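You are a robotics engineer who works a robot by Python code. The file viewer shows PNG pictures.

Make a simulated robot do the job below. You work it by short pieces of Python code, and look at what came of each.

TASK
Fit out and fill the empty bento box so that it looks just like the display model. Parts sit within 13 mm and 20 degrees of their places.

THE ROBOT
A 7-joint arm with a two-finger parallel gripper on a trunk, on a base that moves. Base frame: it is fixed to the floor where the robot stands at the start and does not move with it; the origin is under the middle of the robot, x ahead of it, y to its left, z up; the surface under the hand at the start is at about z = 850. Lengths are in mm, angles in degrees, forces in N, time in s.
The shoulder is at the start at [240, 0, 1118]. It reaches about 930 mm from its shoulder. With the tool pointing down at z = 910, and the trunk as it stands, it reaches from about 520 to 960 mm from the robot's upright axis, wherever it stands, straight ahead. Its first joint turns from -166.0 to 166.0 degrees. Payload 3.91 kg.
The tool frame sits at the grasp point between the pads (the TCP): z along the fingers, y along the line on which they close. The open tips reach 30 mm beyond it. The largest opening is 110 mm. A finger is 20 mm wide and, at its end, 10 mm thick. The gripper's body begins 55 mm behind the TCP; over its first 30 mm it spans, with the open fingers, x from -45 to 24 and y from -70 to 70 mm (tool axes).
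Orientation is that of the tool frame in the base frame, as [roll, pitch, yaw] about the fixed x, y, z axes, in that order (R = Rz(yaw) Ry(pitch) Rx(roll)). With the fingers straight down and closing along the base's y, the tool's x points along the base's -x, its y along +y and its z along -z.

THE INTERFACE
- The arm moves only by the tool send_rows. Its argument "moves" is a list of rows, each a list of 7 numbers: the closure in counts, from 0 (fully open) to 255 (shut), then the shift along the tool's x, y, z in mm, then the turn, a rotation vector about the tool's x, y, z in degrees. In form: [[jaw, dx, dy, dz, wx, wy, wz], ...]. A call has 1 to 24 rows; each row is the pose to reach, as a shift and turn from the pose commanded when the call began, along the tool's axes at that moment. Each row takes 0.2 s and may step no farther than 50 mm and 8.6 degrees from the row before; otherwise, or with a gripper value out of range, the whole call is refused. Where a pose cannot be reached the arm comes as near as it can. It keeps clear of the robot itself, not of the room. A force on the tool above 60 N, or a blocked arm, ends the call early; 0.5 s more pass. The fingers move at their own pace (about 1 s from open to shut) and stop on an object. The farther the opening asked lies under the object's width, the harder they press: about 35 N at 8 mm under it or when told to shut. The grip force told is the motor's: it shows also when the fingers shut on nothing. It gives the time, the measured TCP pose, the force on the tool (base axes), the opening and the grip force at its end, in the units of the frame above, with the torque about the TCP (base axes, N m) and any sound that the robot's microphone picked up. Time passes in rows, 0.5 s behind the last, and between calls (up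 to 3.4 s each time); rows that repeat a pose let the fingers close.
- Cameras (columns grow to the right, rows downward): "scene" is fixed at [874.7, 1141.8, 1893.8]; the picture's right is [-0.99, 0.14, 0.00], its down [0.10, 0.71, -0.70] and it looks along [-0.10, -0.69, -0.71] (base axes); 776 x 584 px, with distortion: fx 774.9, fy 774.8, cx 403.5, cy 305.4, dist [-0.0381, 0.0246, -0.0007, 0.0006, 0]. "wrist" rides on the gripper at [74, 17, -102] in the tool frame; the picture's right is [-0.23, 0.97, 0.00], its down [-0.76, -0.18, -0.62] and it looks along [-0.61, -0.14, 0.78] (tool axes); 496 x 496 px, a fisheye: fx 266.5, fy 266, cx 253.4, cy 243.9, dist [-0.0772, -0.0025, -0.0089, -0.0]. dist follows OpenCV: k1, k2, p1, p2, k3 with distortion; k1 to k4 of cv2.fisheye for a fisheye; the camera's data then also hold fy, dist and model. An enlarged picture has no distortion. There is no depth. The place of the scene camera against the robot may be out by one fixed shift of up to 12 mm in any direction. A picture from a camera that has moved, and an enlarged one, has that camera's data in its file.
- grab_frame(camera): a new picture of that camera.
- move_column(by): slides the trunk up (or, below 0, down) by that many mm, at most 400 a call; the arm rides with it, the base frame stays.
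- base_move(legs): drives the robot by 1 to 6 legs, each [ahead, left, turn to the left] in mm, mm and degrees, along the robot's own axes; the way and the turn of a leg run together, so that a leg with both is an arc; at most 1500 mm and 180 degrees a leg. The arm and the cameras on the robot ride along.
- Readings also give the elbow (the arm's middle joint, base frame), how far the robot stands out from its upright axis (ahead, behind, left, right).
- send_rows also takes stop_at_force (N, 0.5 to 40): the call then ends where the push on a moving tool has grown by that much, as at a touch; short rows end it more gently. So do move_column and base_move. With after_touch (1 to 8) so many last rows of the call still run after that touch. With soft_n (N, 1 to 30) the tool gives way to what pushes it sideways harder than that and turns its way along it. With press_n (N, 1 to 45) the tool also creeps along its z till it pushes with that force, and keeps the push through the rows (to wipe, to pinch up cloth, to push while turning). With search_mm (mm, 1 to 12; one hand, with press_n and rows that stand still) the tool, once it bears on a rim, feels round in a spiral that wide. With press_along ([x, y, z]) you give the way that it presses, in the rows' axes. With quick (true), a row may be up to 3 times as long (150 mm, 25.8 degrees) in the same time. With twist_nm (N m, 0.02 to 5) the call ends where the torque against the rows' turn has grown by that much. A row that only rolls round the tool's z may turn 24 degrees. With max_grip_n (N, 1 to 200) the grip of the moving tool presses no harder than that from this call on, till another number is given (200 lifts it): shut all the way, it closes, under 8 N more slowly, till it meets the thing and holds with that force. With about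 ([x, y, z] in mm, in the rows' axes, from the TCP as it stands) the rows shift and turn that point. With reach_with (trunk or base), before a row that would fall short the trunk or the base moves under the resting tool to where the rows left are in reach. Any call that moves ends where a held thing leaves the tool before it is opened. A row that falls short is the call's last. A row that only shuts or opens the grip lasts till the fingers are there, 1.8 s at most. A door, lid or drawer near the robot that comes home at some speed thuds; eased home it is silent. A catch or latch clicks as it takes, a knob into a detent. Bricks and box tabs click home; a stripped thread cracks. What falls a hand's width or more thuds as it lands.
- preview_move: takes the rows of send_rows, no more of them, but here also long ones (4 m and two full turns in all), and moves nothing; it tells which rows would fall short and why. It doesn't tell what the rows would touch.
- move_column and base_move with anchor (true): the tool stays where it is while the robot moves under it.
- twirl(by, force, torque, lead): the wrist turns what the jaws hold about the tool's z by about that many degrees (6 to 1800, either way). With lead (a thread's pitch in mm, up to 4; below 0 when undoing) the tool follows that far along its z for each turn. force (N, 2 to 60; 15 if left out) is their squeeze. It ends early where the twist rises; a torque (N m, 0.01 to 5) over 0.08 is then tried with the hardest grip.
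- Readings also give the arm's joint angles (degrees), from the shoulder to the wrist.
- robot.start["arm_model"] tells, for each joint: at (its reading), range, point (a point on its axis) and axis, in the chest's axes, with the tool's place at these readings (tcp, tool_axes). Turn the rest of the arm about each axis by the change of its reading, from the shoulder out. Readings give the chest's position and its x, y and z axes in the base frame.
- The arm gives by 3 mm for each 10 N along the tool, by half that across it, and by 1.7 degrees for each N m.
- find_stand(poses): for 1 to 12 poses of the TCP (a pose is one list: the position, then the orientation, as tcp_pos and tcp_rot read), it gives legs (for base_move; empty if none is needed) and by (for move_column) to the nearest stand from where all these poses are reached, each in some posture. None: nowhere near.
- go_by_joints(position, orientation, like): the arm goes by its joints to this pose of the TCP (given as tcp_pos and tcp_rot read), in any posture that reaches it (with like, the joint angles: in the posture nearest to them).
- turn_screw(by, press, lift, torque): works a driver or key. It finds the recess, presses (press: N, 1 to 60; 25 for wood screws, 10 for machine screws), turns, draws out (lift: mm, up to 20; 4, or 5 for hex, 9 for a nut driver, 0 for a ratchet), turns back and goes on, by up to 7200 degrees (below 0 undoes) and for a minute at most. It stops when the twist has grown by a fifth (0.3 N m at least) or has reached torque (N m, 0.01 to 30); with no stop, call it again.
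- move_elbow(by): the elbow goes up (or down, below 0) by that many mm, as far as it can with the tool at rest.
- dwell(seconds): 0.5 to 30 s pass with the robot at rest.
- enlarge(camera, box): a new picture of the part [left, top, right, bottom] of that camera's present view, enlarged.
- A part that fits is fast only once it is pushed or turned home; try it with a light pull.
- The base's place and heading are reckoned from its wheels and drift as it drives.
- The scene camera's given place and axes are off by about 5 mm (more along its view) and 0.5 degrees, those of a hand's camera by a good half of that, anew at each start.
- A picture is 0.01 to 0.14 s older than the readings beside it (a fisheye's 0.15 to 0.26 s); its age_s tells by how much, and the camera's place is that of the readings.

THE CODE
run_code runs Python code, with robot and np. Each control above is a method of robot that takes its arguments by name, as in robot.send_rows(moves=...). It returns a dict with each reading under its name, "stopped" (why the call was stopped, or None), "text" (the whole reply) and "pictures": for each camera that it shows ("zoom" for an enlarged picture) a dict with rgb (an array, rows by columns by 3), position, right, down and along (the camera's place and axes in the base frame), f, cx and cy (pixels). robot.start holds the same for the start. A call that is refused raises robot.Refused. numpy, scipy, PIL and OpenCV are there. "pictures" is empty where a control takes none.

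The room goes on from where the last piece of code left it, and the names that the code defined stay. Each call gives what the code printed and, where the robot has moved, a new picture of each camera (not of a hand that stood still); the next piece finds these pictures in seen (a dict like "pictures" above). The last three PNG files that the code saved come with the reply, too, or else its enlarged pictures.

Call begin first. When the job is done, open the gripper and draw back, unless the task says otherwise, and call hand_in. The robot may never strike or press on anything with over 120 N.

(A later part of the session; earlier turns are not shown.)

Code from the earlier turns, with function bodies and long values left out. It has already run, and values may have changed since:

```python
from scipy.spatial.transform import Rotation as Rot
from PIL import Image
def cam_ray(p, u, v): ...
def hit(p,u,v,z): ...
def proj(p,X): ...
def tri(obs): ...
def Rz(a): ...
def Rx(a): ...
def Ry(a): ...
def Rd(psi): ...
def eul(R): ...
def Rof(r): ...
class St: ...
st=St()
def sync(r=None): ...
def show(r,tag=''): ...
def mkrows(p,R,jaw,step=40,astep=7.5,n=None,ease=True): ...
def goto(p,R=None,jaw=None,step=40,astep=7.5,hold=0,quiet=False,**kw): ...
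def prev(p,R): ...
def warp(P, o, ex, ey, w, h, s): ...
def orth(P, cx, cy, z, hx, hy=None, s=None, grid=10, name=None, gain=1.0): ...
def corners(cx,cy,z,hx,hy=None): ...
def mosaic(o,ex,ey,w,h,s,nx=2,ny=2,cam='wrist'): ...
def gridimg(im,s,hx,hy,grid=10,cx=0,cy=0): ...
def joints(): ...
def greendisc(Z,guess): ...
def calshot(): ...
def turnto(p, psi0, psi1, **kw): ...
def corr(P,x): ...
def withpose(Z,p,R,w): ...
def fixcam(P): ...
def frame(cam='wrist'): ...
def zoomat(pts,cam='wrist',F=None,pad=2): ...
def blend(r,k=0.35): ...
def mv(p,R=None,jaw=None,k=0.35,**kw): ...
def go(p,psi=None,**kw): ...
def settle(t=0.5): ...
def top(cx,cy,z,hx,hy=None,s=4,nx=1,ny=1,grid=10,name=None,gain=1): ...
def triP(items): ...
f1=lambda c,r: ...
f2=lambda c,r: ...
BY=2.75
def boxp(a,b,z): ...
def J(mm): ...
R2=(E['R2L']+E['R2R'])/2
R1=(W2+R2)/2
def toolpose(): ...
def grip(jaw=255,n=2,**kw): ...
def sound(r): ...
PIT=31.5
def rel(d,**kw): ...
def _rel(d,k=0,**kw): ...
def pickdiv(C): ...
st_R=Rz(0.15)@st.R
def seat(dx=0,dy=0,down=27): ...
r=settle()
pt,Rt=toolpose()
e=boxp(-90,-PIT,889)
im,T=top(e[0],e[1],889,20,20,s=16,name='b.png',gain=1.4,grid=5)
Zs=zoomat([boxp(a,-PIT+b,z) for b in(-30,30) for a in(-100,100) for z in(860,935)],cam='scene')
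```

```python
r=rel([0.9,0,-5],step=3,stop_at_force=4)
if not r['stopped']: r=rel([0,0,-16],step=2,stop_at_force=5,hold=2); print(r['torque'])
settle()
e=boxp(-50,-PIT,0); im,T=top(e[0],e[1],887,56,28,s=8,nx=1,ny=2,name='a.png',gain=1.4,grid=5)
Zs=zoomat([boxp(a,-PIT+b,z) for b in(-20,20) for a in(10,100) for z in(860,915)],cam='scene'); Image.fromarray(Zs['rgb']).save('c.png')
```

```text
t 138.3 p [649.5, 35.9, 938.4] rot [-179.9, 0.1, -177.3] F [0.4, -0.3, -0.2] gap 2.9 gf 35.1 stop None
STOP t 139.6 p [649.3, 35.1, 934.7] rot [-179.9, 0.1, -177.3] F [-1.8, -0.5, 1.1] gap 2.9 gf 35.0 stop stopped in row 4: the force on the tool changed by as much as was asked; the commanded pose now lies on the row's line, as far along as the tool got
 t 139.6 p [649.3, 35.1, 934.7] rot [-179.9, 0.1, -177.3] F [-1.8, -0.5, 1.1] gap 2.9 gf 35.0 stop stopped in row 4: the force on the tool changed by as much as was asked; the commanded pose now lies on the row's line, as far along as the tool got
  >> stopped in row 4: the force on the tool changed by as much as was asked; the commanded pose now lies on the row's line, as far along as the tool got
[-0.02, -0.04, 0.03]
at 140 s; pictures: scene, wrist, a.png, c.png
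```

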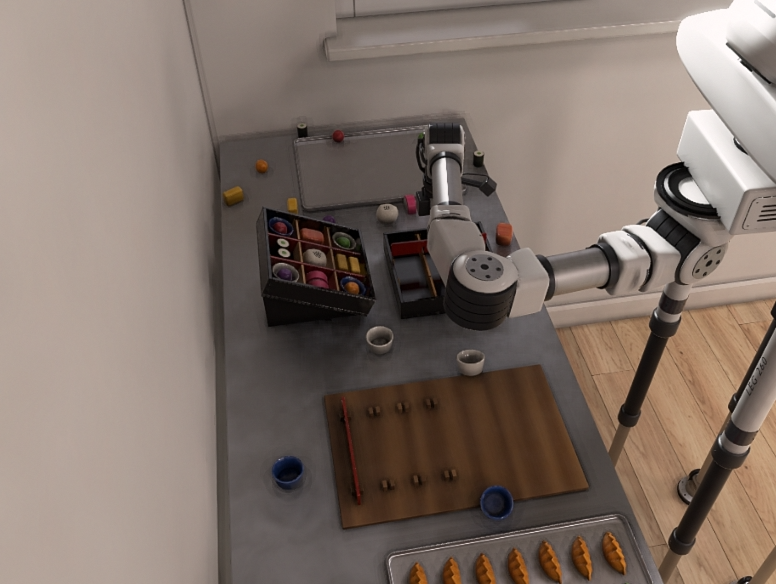

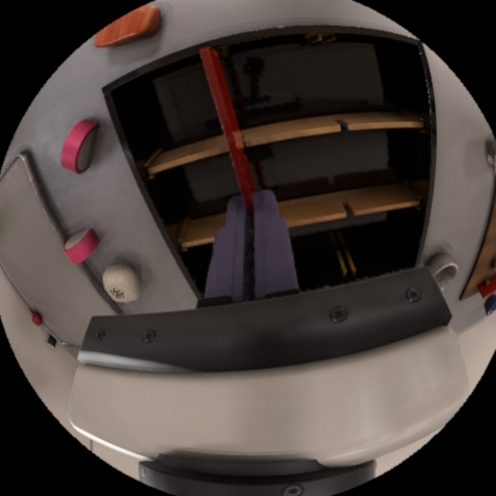

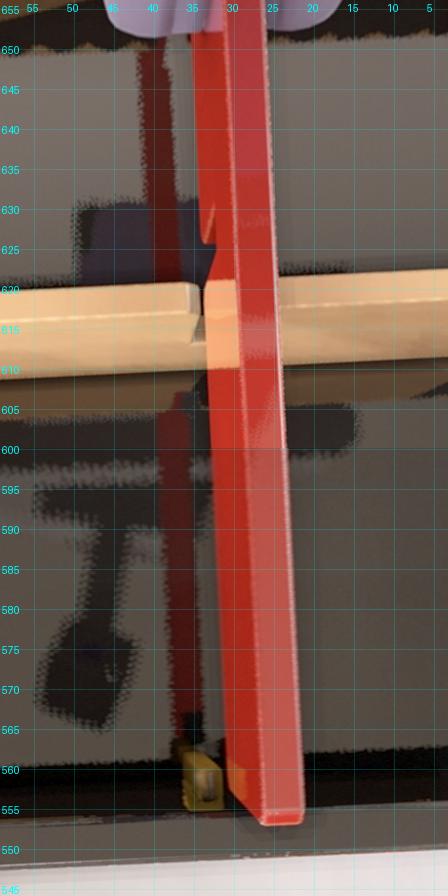

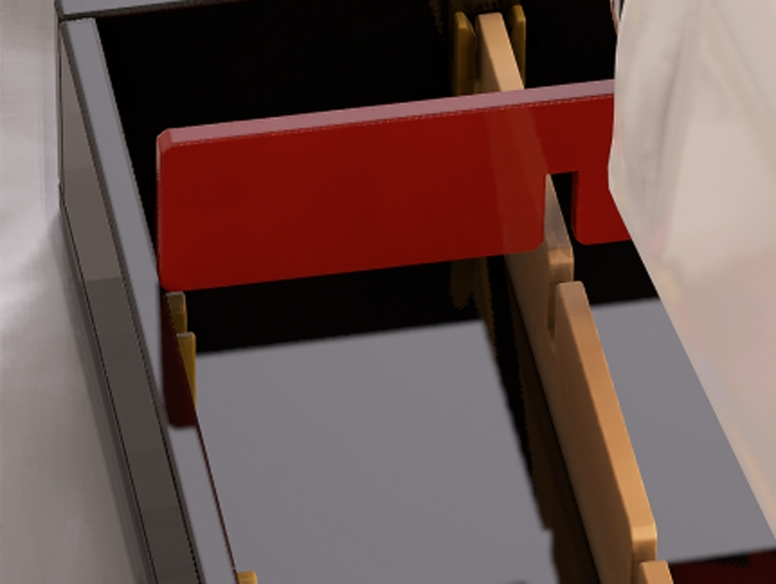

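```python
r=rel([-1.3,0,0.5],step=1,hold=2)
r=rel([0,0,-13],step=1.5,stop_at_force=5,hold=2); print(r['torque'])
settle()
e=boxp(-50,-PIT,0); im,T=top(e[0],e[1],887,56,28,s=8,nx=1,ny=2,name='a.png',gain=1.4,grid=5)
Zs=zoomat([boxp(a,-PIT+b,z) for b in(-20,20) for a in(10,100) for z in(860,915)],cam='scene'); Image.fromarray(Zs['rgb']).save('c.png')
```

```text
t 141.0 p [649.4, 35.2, 934.8] rot [-179.9, 0.1, -177.3] F [0.8, 0.3, 1.0] gap 2.9 gf 34.5 stop None
  >> mean force: [-0.56, 0.29, 0.52]
 t 143.4 p [648.8, 33.5, 923.5] rot [-179.9, 0.1, -177.3] F [0.4, -1.1, 0.4] gap 2.9 gf 34.9 stop None
  >> mean force: [0.08, -0.81, -0.12]
[-0.01, -0.05, 0.0]
at 144 s; pictures: scene, wrist, a.png, c.png
```

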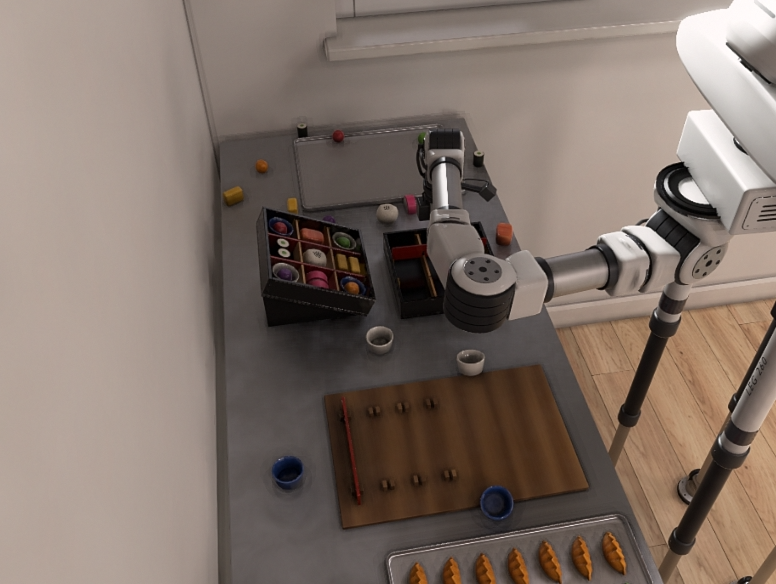

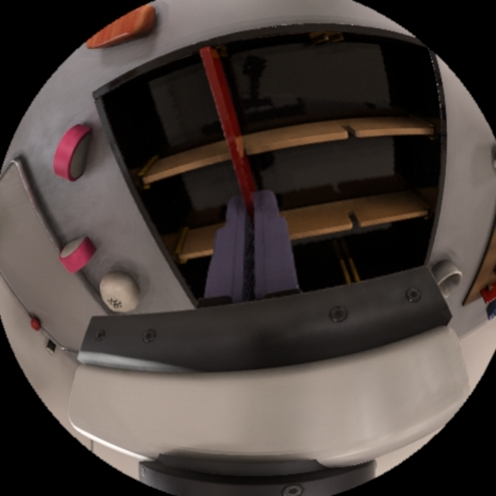

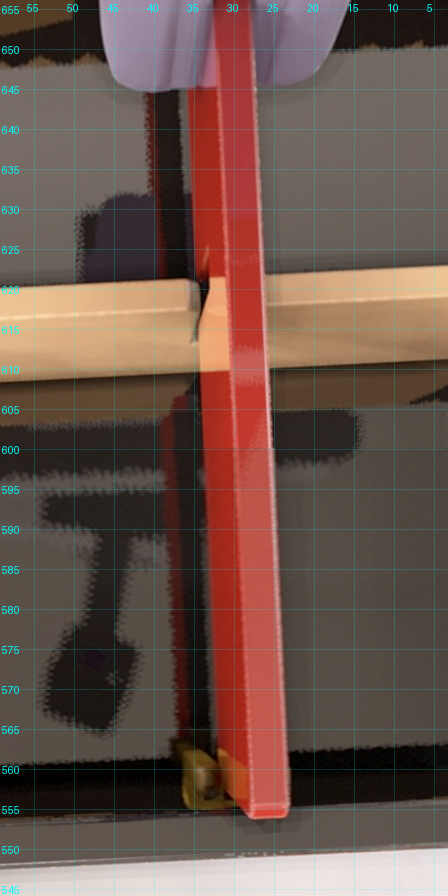

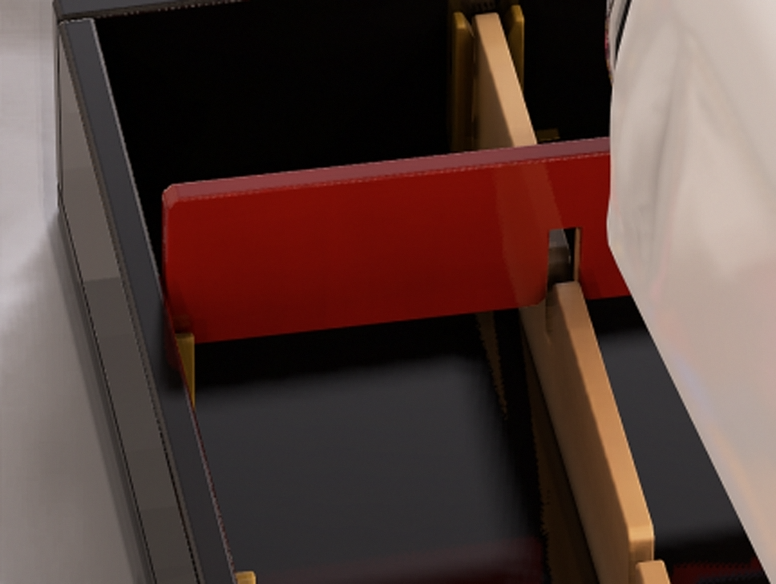

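```python
r=seat(0,-0.1,down=28)
settle()
Zs=zoomat([boxp(a,-PIT+b,z) for b in(-20,20) for a in(10,100) for z in(860,915)],cam='scene'); Image.fromarray(Zs['rgb']).save('c.png')
```

```text
STOP t 148.2 p [648.6, 34.2, 899.0] rot [-179.8, 0.0, -177.3] F [-0.2, -3.6, 0.4] gap 2.9 gf 35.1 stop stopped in row 19: the force on the tool changed by as much as was asked; the commanded pose now lies on the row's line, as far along as the tool got
 t 148.2 p [648.6, 34.2, 899.0] rot [-179.8, 0.0, -177.3] F [-0.2, -3.6, 0.4] gap 2.9 gf 35.1 stop stopped in row 19: the force on the tool changed by as much as was asked; the commanded pose now lies on the row's line, as far along as the tool got
  >> stopped in row 19: the force on the tool changed by as much as was asked; the commanded pose now lies on the row's line, as far along as the tool got
[-0.05, -0.05, -0.02]
at 149 s; pictures: scene, wrist, c.png
```

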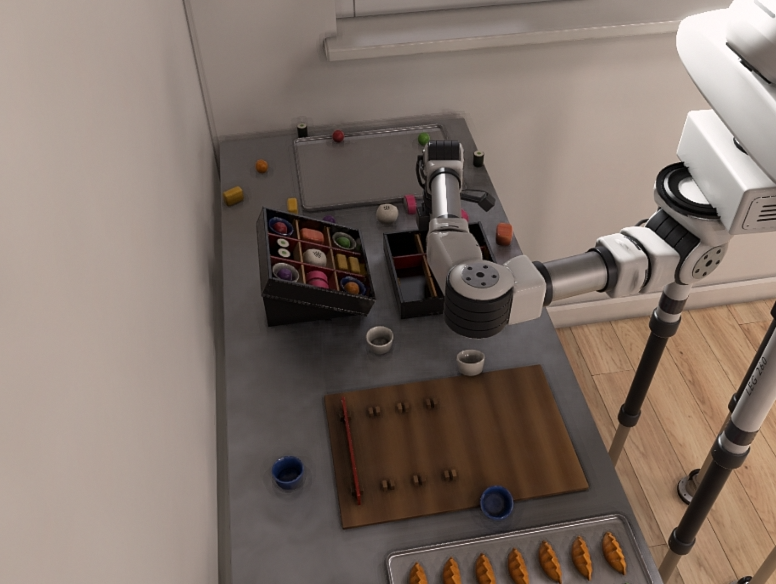

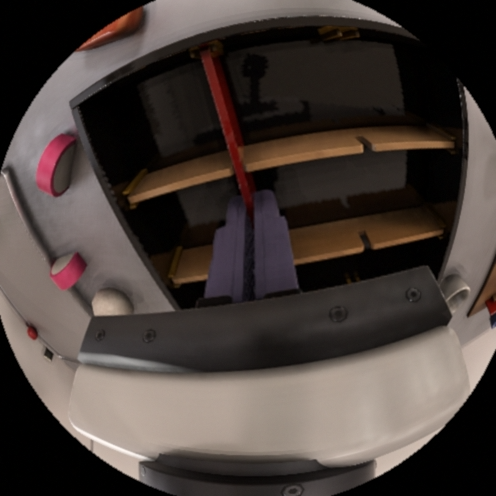

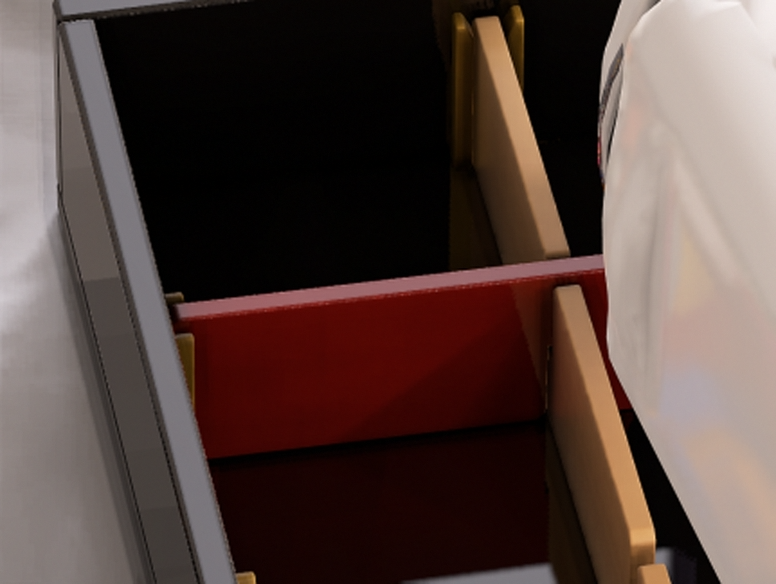

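```python
r=rel([0,-0.5,-1.2],step=0.5,hold=2); print(r['torque'])
r=grip(J(24),2); sound(r)
r=rel([0,0,45],step=15)
go(boxp(0,-PIT,1000),BY)
go([740,300,1000],92.7)
import builtins
def goto(p,R=None,jaw=None,step=40,astep=7.5,hold=0,quiet=False,**kw):
    if R is None: R=st.R
    if jaw is not None: st.jaw=int(jaw)
    p=np.array(p,float)
    while True:
        rows=mkrows(p,R,st.jaw,step,astep)
        more=len(rows)+hold>24
        if more: rows=rows[:min(24,len(rows)-1)]
        else: rows=rows+[rows[-1]]*hold
        r=robot.send_rows(moves=rows,**kw); st.last=r
        if r['stopped']:
            sync(r); show(r,'STOP'); return r
        l=rows[-1]; st.p=st.p+st.R@np.array(l[1:4]); st.R=st.R@Rot.from_rotvec(l[4:7],degrees=True).as_matrix()
        if not more: break
    e=np.array(r['tcp_pos'])-p
    if not quiet: show(r)
    if np.linalg.norm(e)>4.5: print('ERR',e); show(r); sound(r)
    return r
pickdiv(R2)
go([780,330,990],92.7)
go(boxp(0,PIT,985),BY)
go(boxp(0,PIT,943),BY,step=15); r=settle(); show(r); pt,Rt=toolpose(); print(pt,eul(Rt),boxp(0,PIT,943))
e=boxp(-50,PIT,0); im,T=top(e[0],e[1],887,56,28,s=8,nx=1,ny=2,name='a.png',gain=1.4,grid=5)
e=boxp(-90,PIT,889); im,T=top(e[0],e[1],889,20,20,s=16,name='b.png',gain=1.4,grid=5); print(T[0]['position'])
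Zs=zoomat([boxp(a,PIT+b,z) for b in(-20,20) for a in(10,100) for z in(860,915)],cam='scene'); Image.fromarray(Zs['rgb']).save('c.png')
```

```text
t 149.8 p [648.7, 34.2, 898.5] rot [-179.9, -0.3, -177.4] F [0.6, -1.8, 1.3] gap 2.9 gf 35.1 stop None
  >> mean force: [0.6, -1.72, 2.49]
[-0.01, 0.13, -0.02]
grip t 150.8 p [648.4, 37.2, 898.3] rot [-179.9, -0.3, -177.4] F [-0.5, 0.0, -0.4] gap 23.6 gf 0.0 stop None
  >> mean force: [0.43, -0.86, 0.73]
 t 151.9 p [649.5, 33.9, 942.2] rot [-179.9, -0.3, -177.4] F [0.2, -0.7, -0.7] gap 23.6 gf 0.0 stop None
 t 158.6 p [863.2, 455.2, 935.2] rot [-179.8, 0.2, -87.6] F [0.3, -0.2, 0.8] gap 26.1 gf 0.0 stop None
 t 160.3 p [861.9, 453.7, 900.8] rot [-179.8, 0.2, -87.6] F [1.0, 0.4, -0.3] gap 26.1 gf 0.0 stop None
grip t 161.5 p [861.9, 453.6, 901.0] rot [-179.9, 0.1, -87.3] F [0.7, 0.5, 0.2] gap 2.8 gf 35.1 stop None
  >> mean force: [0.01, -0.03, -0.02]
grasp at [861.99 454.23 901.38] offset of divider in tool [-1.13  0.11 11.84]
 t 162.9 p [861.0, 454.9, 925.7] rot [-179.8, 0.0, -87.3] F [-1.0, -0.7, -0.1] gap 2.8 gf 35.2 stop None
 t 163.9 p [860.5, 454.9, 976.8] rot [-179.8, 0.0, -87.3] F [-0.3, 0.1, 0.8] gap 2.8 gf 34.9 stop None
 t 169.3 p [646.7, 96.3, 941.9] rot [-179.8, 0.0, -177.3] F [-0.1, -1.0, 0.2] gap 2.8 gf 35.1 stop None
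[646.59  96.67 942.39] [-179.85   -0.02 -177.3 ] [647.09  96.66 943.  ]
[ 570.93  109.14 1044.6 ]
at 169 s; pictures: scene, wrist, a.png, b.png, c.png
```

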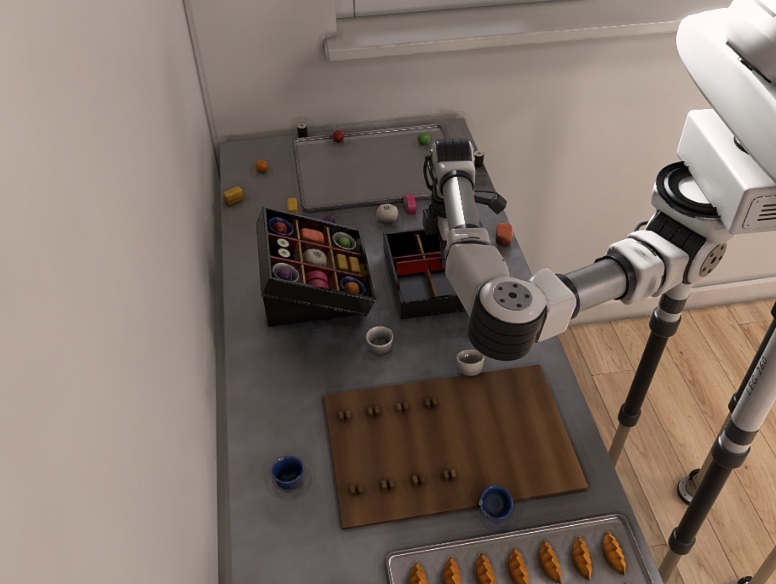

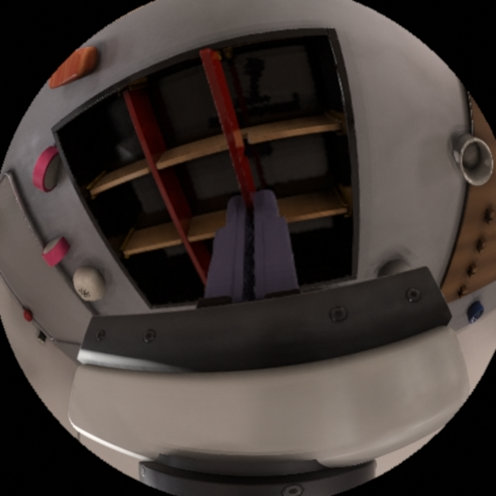

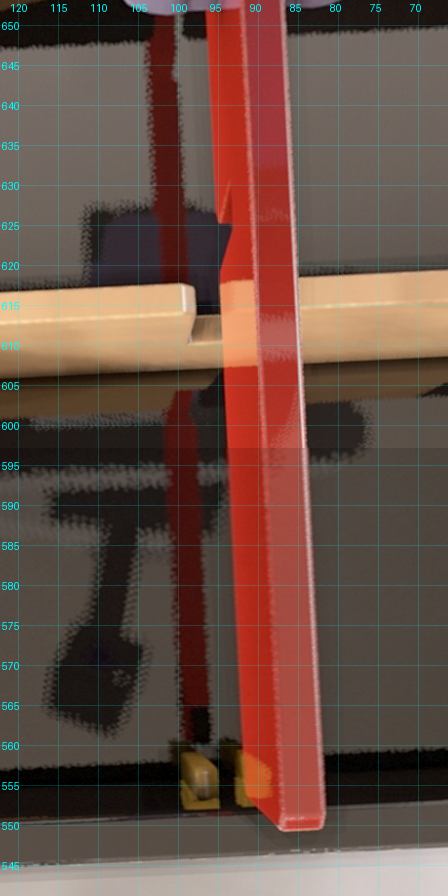

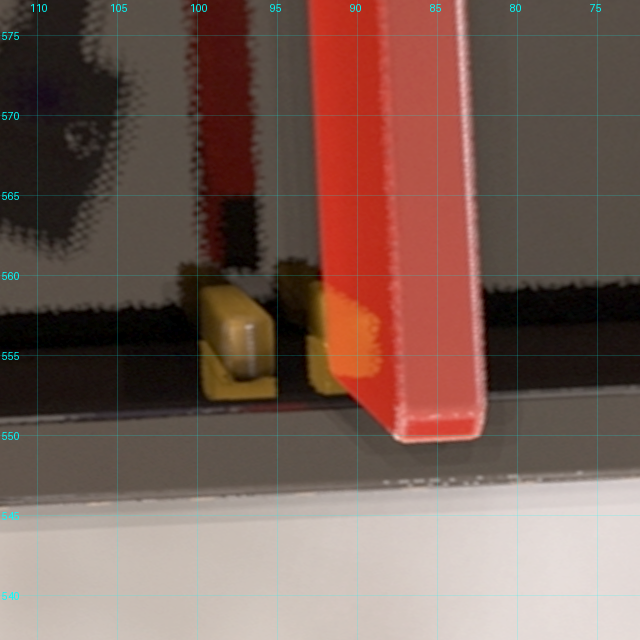

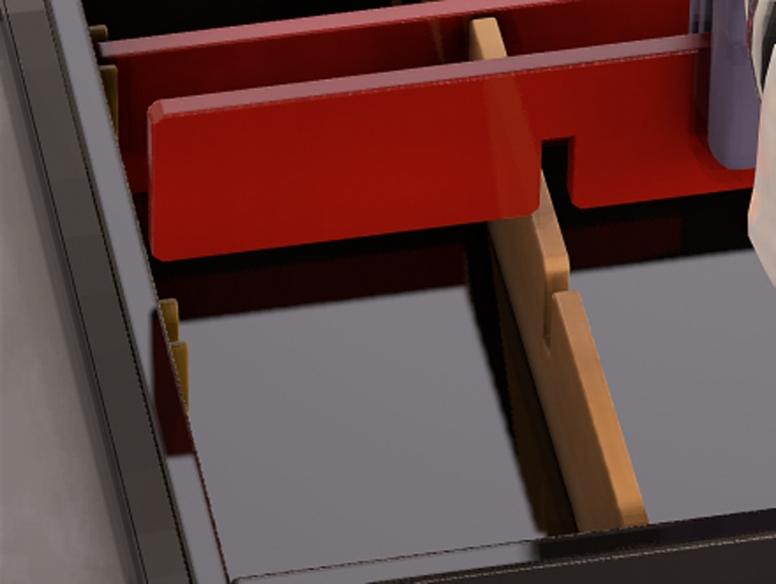

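```python
r=rel([-1.5,1.1,-3],step=2,hold=2)
r=rel([0,0,-17],step=1.5,stop_at_force=5,hold=2); print(r['torque'])
settle()
e=boxp(-50,PIT,0); im,T=top(e[0],e[1],887,56,28,s=8,nx=1,ny=2,name='a.png',gain=1.4,grid=5)
Zs=zoomat([boxp(a,PIT+b,z) for b in(-20,20) for a in(10,100) for z in(860,915)],cam='scene'); Image.fromarray(Zs['rgb']).save('c.png')
```

```text
t 170.2 p [645.5, 97.2, 939.3] rot [-179.8, 0.0, -177.3] F [1.0, 1.2, -0.9] gap 2.8 gf 35.1 stop None
  >> mean force: [0.02, 0.06, 0.28]
 t 173.2 p [644.7, 97.5, 923.0] rot [-179.8, 0.0, -177.3] F [0.4, -1.1, -0.1] gap 2.8 gf 35.1 stop None
  >> mean force: [-0.33, -0.12, 0.01]
[-0.03, -0.05, -0.07]
at 174 s; pictures: scene, wrist, a.png, c.png
```

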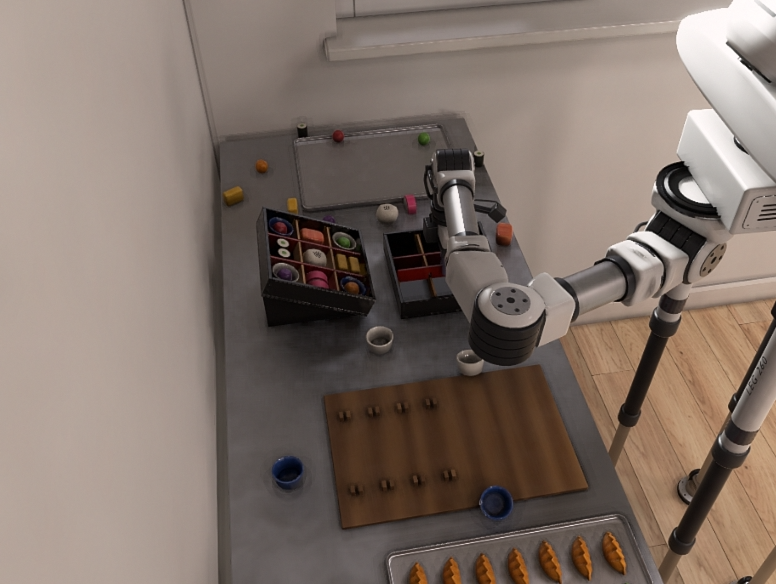

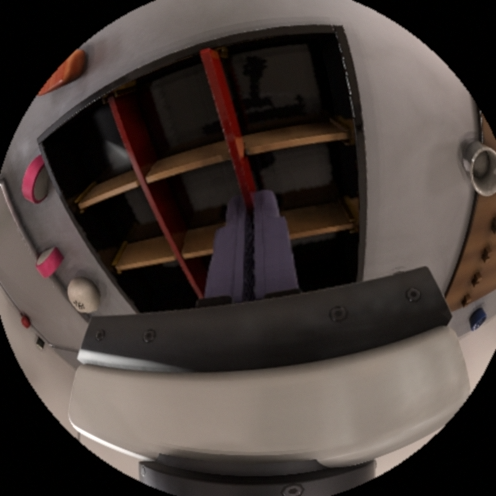

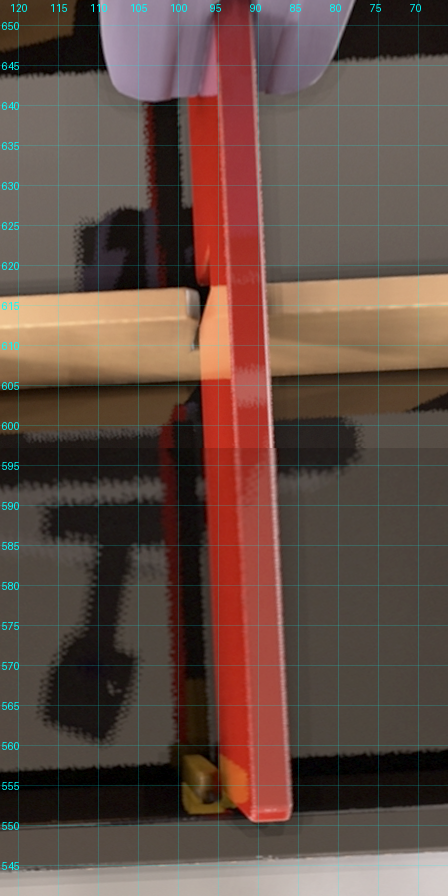

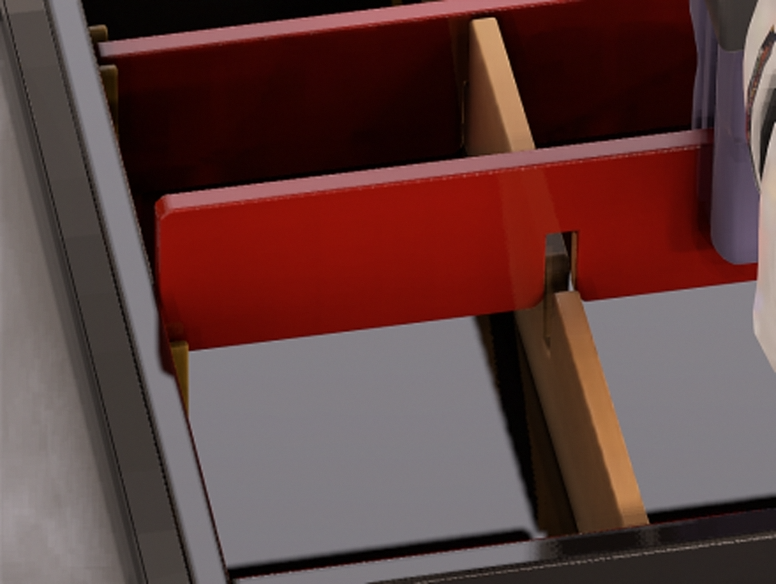

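```python
r=seat(0,0,down=28)
assert r['tcp_pos'][2]<901.5
r=rel([0,0,-1.2],step=0.5,hold=2); print(r['torque'])
r=grip(J(24),2); sound(r)
r=rel([0,0,45],step=15)
go([710,50,1030],0,jaw=0); r=settle(); r=settle()
im,T=top(648,66,886,112,s=4,nx=2,ny=2,name='a.png',gain=1.4); print(T[0]['position'])
```

```text
STOP t 178.2 p [645.4, 96.9, 899.1] rot [-179.8, -0.1, -177.3] F [-0.7, 0.8, 0.7] gap 2.8 gf 34.5 stop stopped in row 19: the force on the tool changed by as much as was asked; the commanded pose now lies on the row's line, as far along as the tool got
 t 178.2 p [645.4, 96.9, 899.1] rot [-179.8, -0.1, -177.3] F [-0.7, 0.8, 0.7] gap 2.8 gf 34.5 stop stopped in row 19: the force on the tool changed by as much as was asked; the commanded pose now lies on the row's line, as far along as the tool got
  >> stopped in row 19: the force on the tool changed by as much as was asked; the commanded pose now lies on the row's line, as far along as the tool got
[0.01, 0.06, -0.04]
 t 179.3 p [645.4, 96.9, 898.9] rot [-179.8, -0.3, -177.3] F [1.3, 0.6, 6.2] gap 2.8 gf 35.1 stop None
  >> mean force: [0.67, 0.02, 5.38]
[0.04, 0.1, 0.0]
grip t 180.7 p [645.3, 96.9, 899.1] rot [-179.8, -0.2, -177.3] F [-0.3, 0.4, 0.3] gap 23.8 gf 0.1 stop None
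  >> mean force: [-0.21, -0.2, -0.14]
 t 181.7 p [646.2, 98.6, 943.9] rot [-179.8, -0.2, -177.3] F [0.1, 0.6, -0.6] gap 23.8 gf 0.0 stop None
[ 635.63   64.42 1132.28]
at 184 s; pictures: scene, wrist, a.png
```

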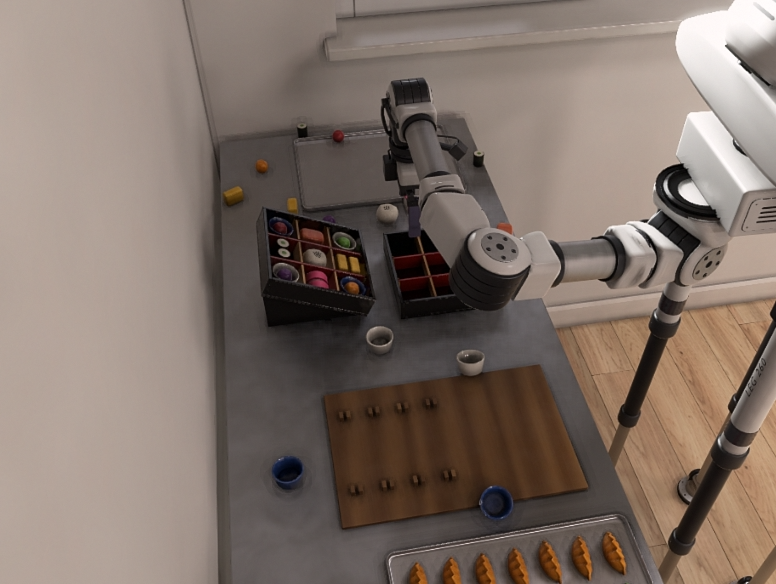

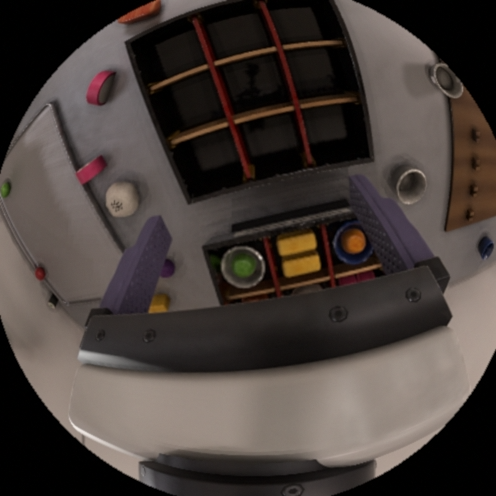

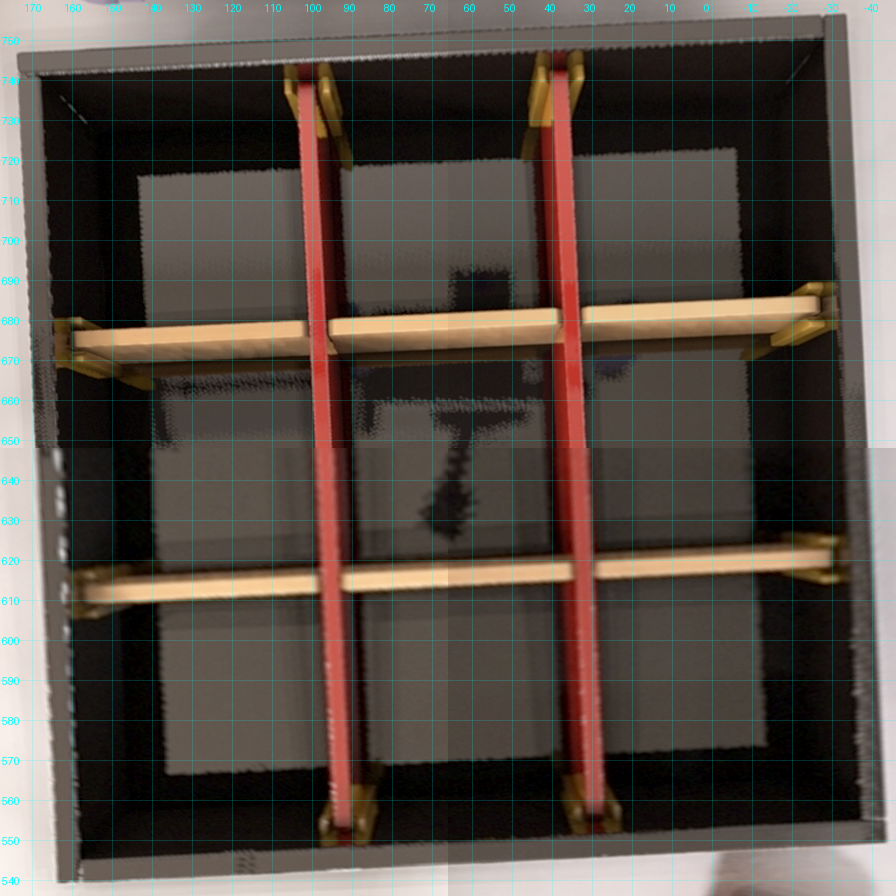

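```python
BC=np.array([647.9,65.4])
go([770,250,1010],0); r=settle(); r=settle()
imC1,T=top(715,268,880,115,90,s=4,nx=1,ny=2,name='a.png'); CC1=T[0]['position']; print(CC1)
go([700,330,1010],90); r=settle(); r=settle()
imC2,T=top(715,268,880,115,90,s=4,nx=1,ny=2,name='b.png'); CC2=T[0]['position']; print(CC2)
```

```text
[ 696.49  266.29 1112.92]
[ 682.84  254.79 1111.46]
at 190 s; pictures: scene, wrist, a.png, b.png
```

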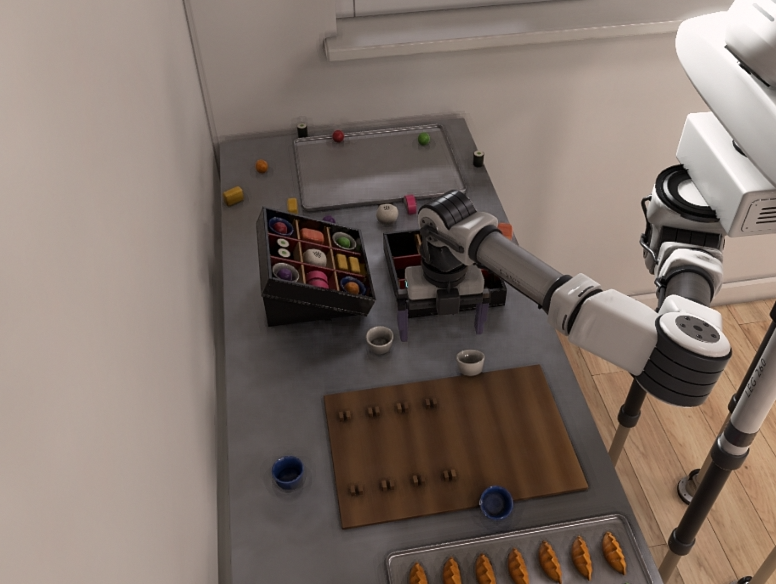

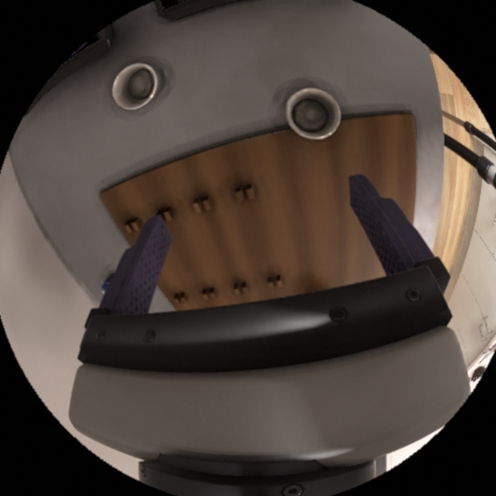

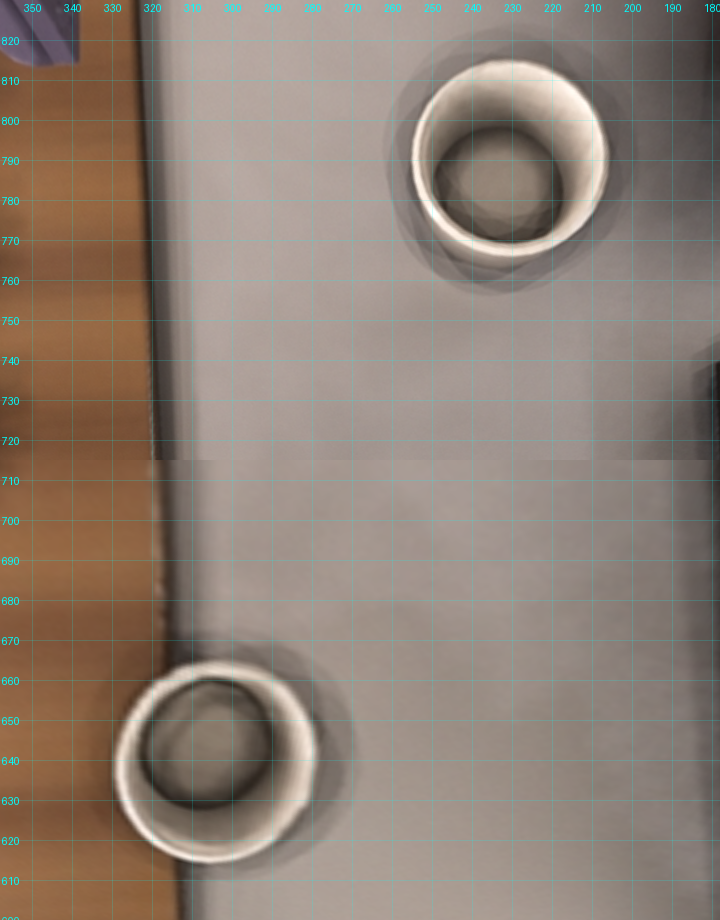

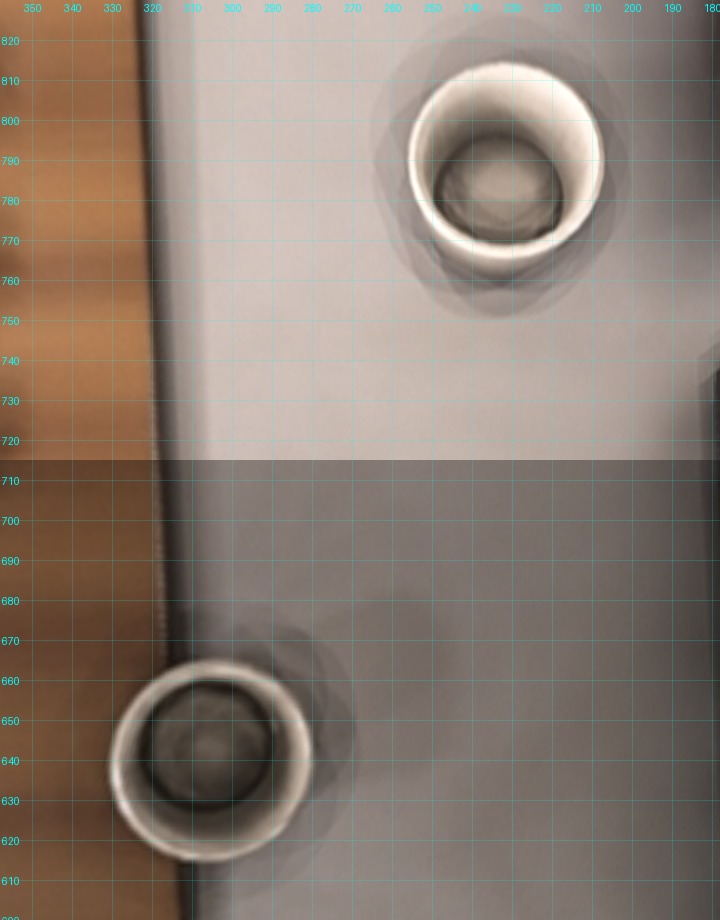

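```python
go([640,262,980],0); r=settle(); r=settle()
imC3,T=top(715,268,880,115,90,s=4,nx=1,ny=2,name='a.png'); CC3=T[0]['position']; print(CC3)
Zs=robot.enlarge(camera='scene',box=[355,318,405,362])['pictures']['zoom']; Image.fromarray(Zs['rgb']).save('b.png'); Zw1=Zs
Zw=zoomat(corners(790,231,865,36)); Image.fromarray(Zw['rgb']).save('c.png')
```

```text
[ 565.96  279.83 1081.46]
at 194 s; pictures: scene, wrist, a.png, b.png, c.png
```

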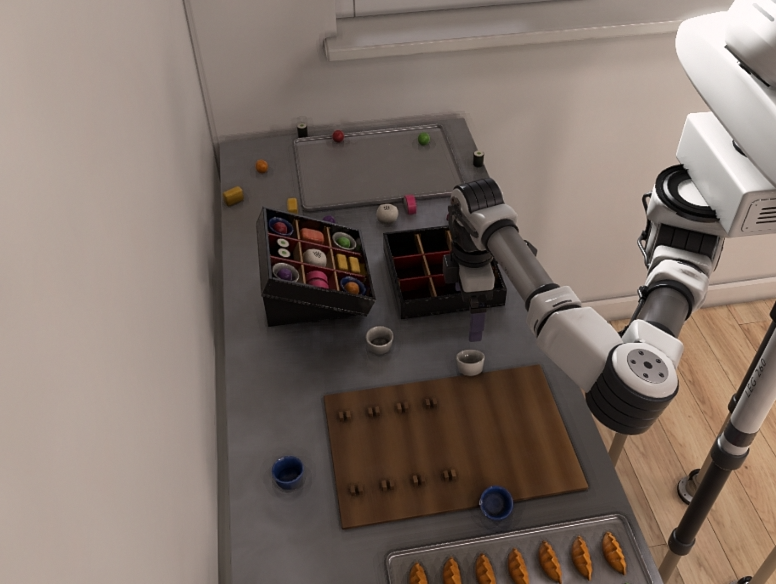

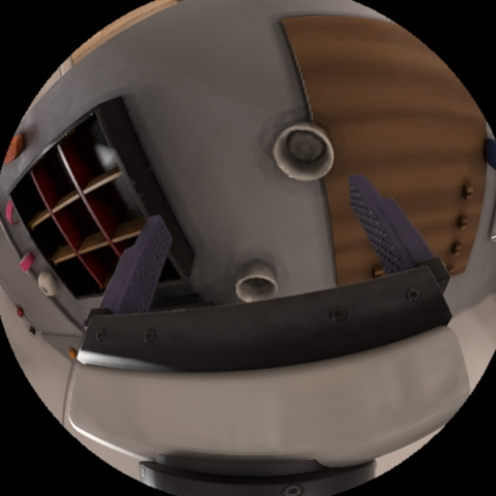

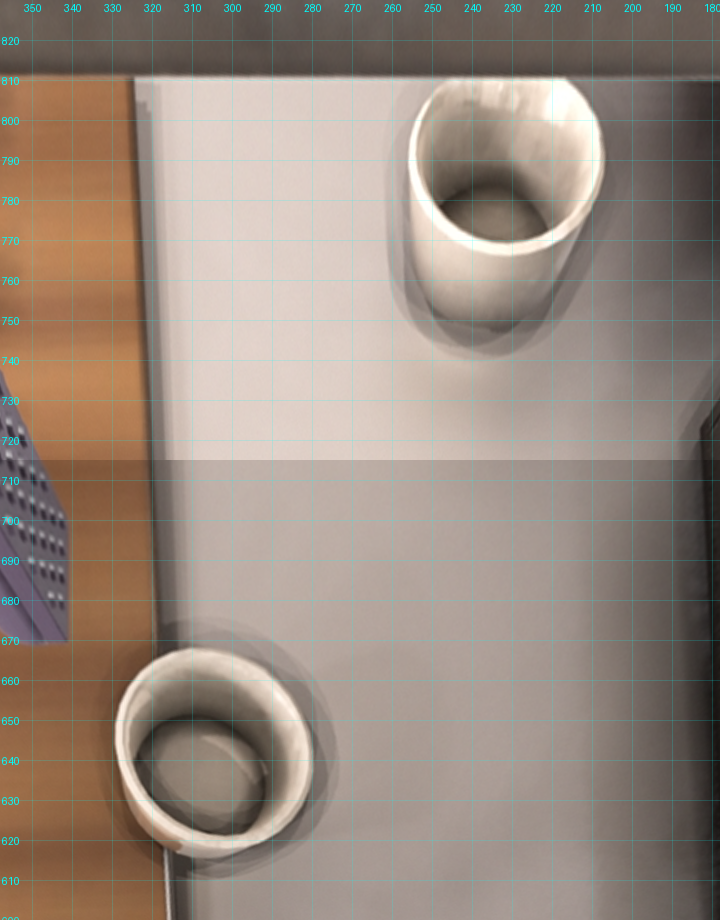

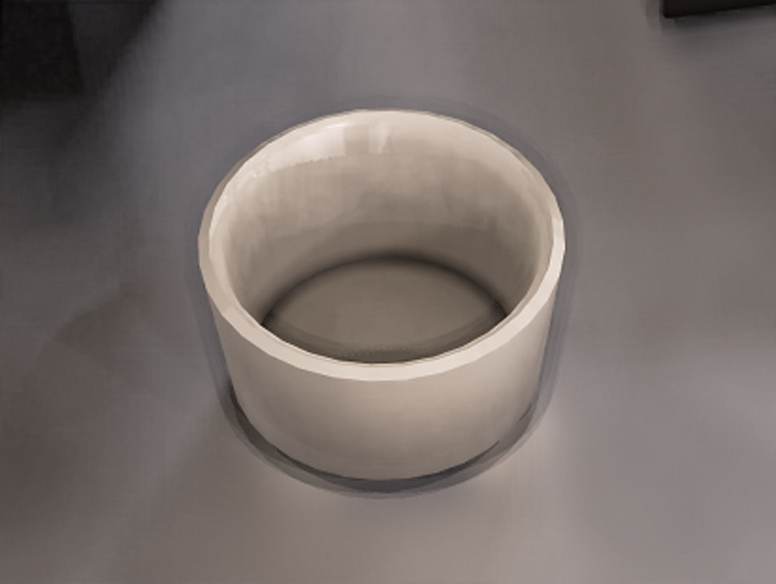

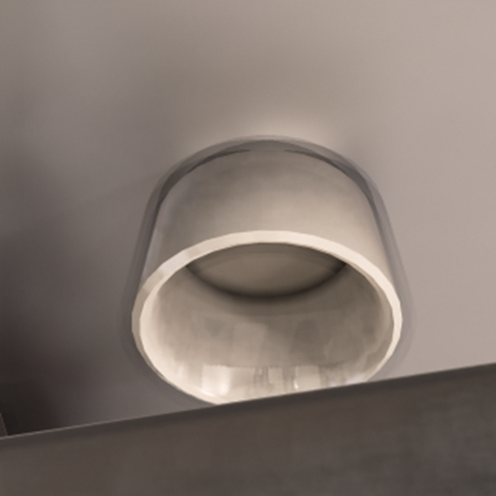

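```python
TAU=7.6
def unit(v): v=np.array(v,float); return v/np.linalg.norm(v)
def ang(a): return np.array([np.cos(np.radians(a)),np.sin(np.radians(a)),0])
def cupgrasp(C,n,ea,sgn):
    n=unit(n); e=ang(ea); e=unit(e-n*(e@n)); t=np.radians(TAU)
    z=-(n*np.cos(t)+e*np.sin(t)); y=sgn*(e*np.cos(t)-n*np.sin(t)); x=np.cross(y,z)
    G=np.array(C,float)+21.1*e-7*n
    return G-22*z, np.stack([x,y,z],1)
def psiof(R): return (np.degrees(np.arctan2(R[1,1],R[0,1]))-90+100)%360-100
def goR(p,R,**kw):
    r=mv(p,R,**kw); st.psi=psiof(R)
    if r['stopped'] and 'stop_at_force' not in kw: raise RuntimeError(r['stopped'])
    return r
def scz(pts,name='c.png'):
    Zs=zoomat(pts,cam='scene'); Image.fromarray(Zs['rgb']).save(name); return Zs
def wz(pts,name='b.png'):
    Zs=zoomat(pts); Image.fromarray(Zs['rgb']).save(name); return Zs
def cube(c,h,hz=None):
    hz=hz or h
    return [np.array(c,float)+[a*h,b*h,d*hz] for a in(-1,1) for b in(-1,1) for d in(-1,1)]
CW1=np.array([790.5,231.3,880])
pg,Rg=cupgrasp(CW1,[0,0,1],180,1); print(pg,eul(Rg),psiof(Rg))
go([pg[0]-10,pg[1],1000],90,jaw=J(20))
goR(pg-28*Rg[:,2],Rg,step=20); r=settle(); show(r)
im,T=top(790,231,880,40,s=8,name='a.png',grid=5)
wz(cube(CW1+[-10,0,0],35,25)); scz(cube(CW1+[-10,0,5],35,35));
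```

```text
[766.49 231.3  894.81] [-172.4    0.   -90. ] 90.0
 t 198.8 p [763.0, 231.1, 920.5] rot [-172.4, -0.1, -90.2] F [-0.3, 0.0, 0.1] gap 20.1 gf 0.0 stop None
at 199 s; pictures: scene, wrist, a.png, b.png, c.png
```

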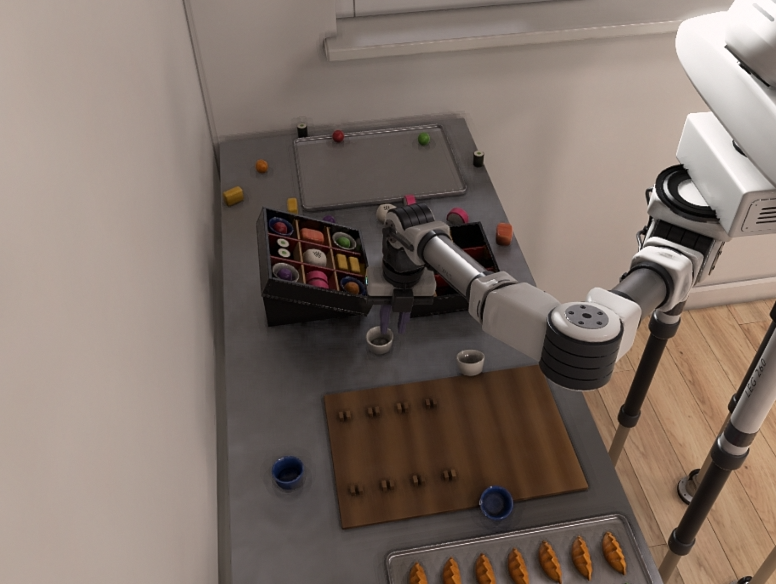

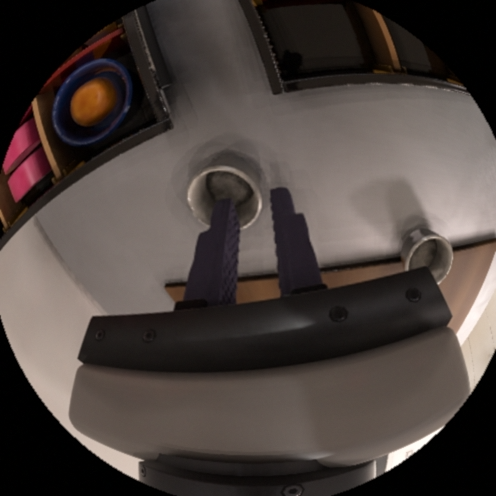

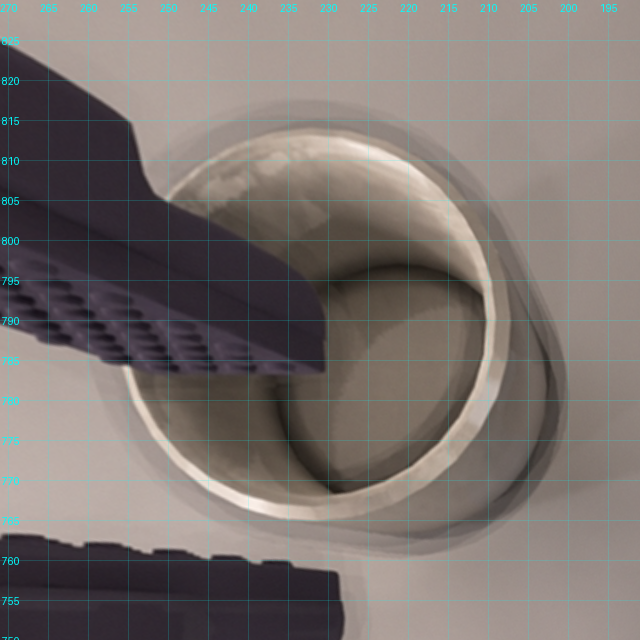

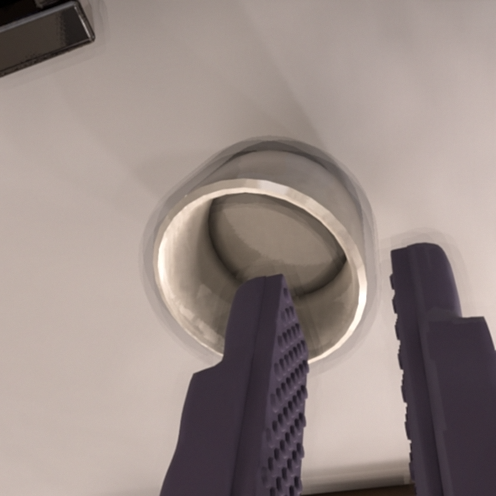

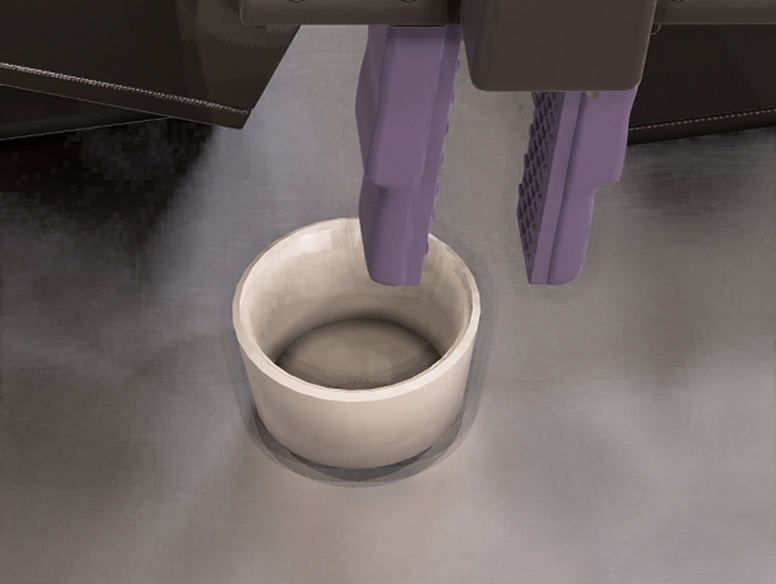

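```python
CW1=np.array([790,231.4,880]); pg,Rg=cupgrasp(CW1,[0,0,1],180,1)
r=goR(pg,Rg,step=8,stop_at_force=4,k=0); show(r); assert not r['stopped']
r=grip(255,6,max_grip_n=15); sound(r); pt,Rt=toolpose(); print(pt,pg)
r=rel([0,0,20],step=5)
r=rel([0,0,40],step=15); r=settle()
pt,Rt=toolpose(); Cn=pt+Rt@(Rg.T@(CW1-pg)); print(Cn)
im,T=top(Cn[0],Cn[1],Cn[2],40,s=8,name='a.png',grid=5)
scz(cube(Cn+[-10,0,-10],35,35));
```

```text
t 200.3 p [767.5, 231.6, 894.7] rot [-172.4, -0.1, -90.2] F [0.5, -0.3, 0.3] gap 20.1 gf 0.1 stop None
grip t 202.4 p [767.6, 231.7, 894.9] rot [-172.4, -0.1, -90.2] F [0.1, 0.1, -0.1] gap 4.9 gf 16.4 stop None
  >> mean force: [0.12, -0.07, 0.17]
[766.73 231.73 894.77] [765.99 231.4  894.81]
 t 203.5 p [766.3, 231.8, 914.9] rot [-172.4, -0.1, -90.2] F [-0.8, -0.6, 0.2] gap 5.0 gf 16.3 stop None
 t 204.6 p [766.4, 231.3, 956.6] rot [-172.4, -0.1, -90.2] F [-0.4, 0.7, -0.9] gap 5.0 gf 16.3 stop None
[790.3  231.27 940.84]
at 205 s; pictures: scene, wrist, a.png, c.png
```

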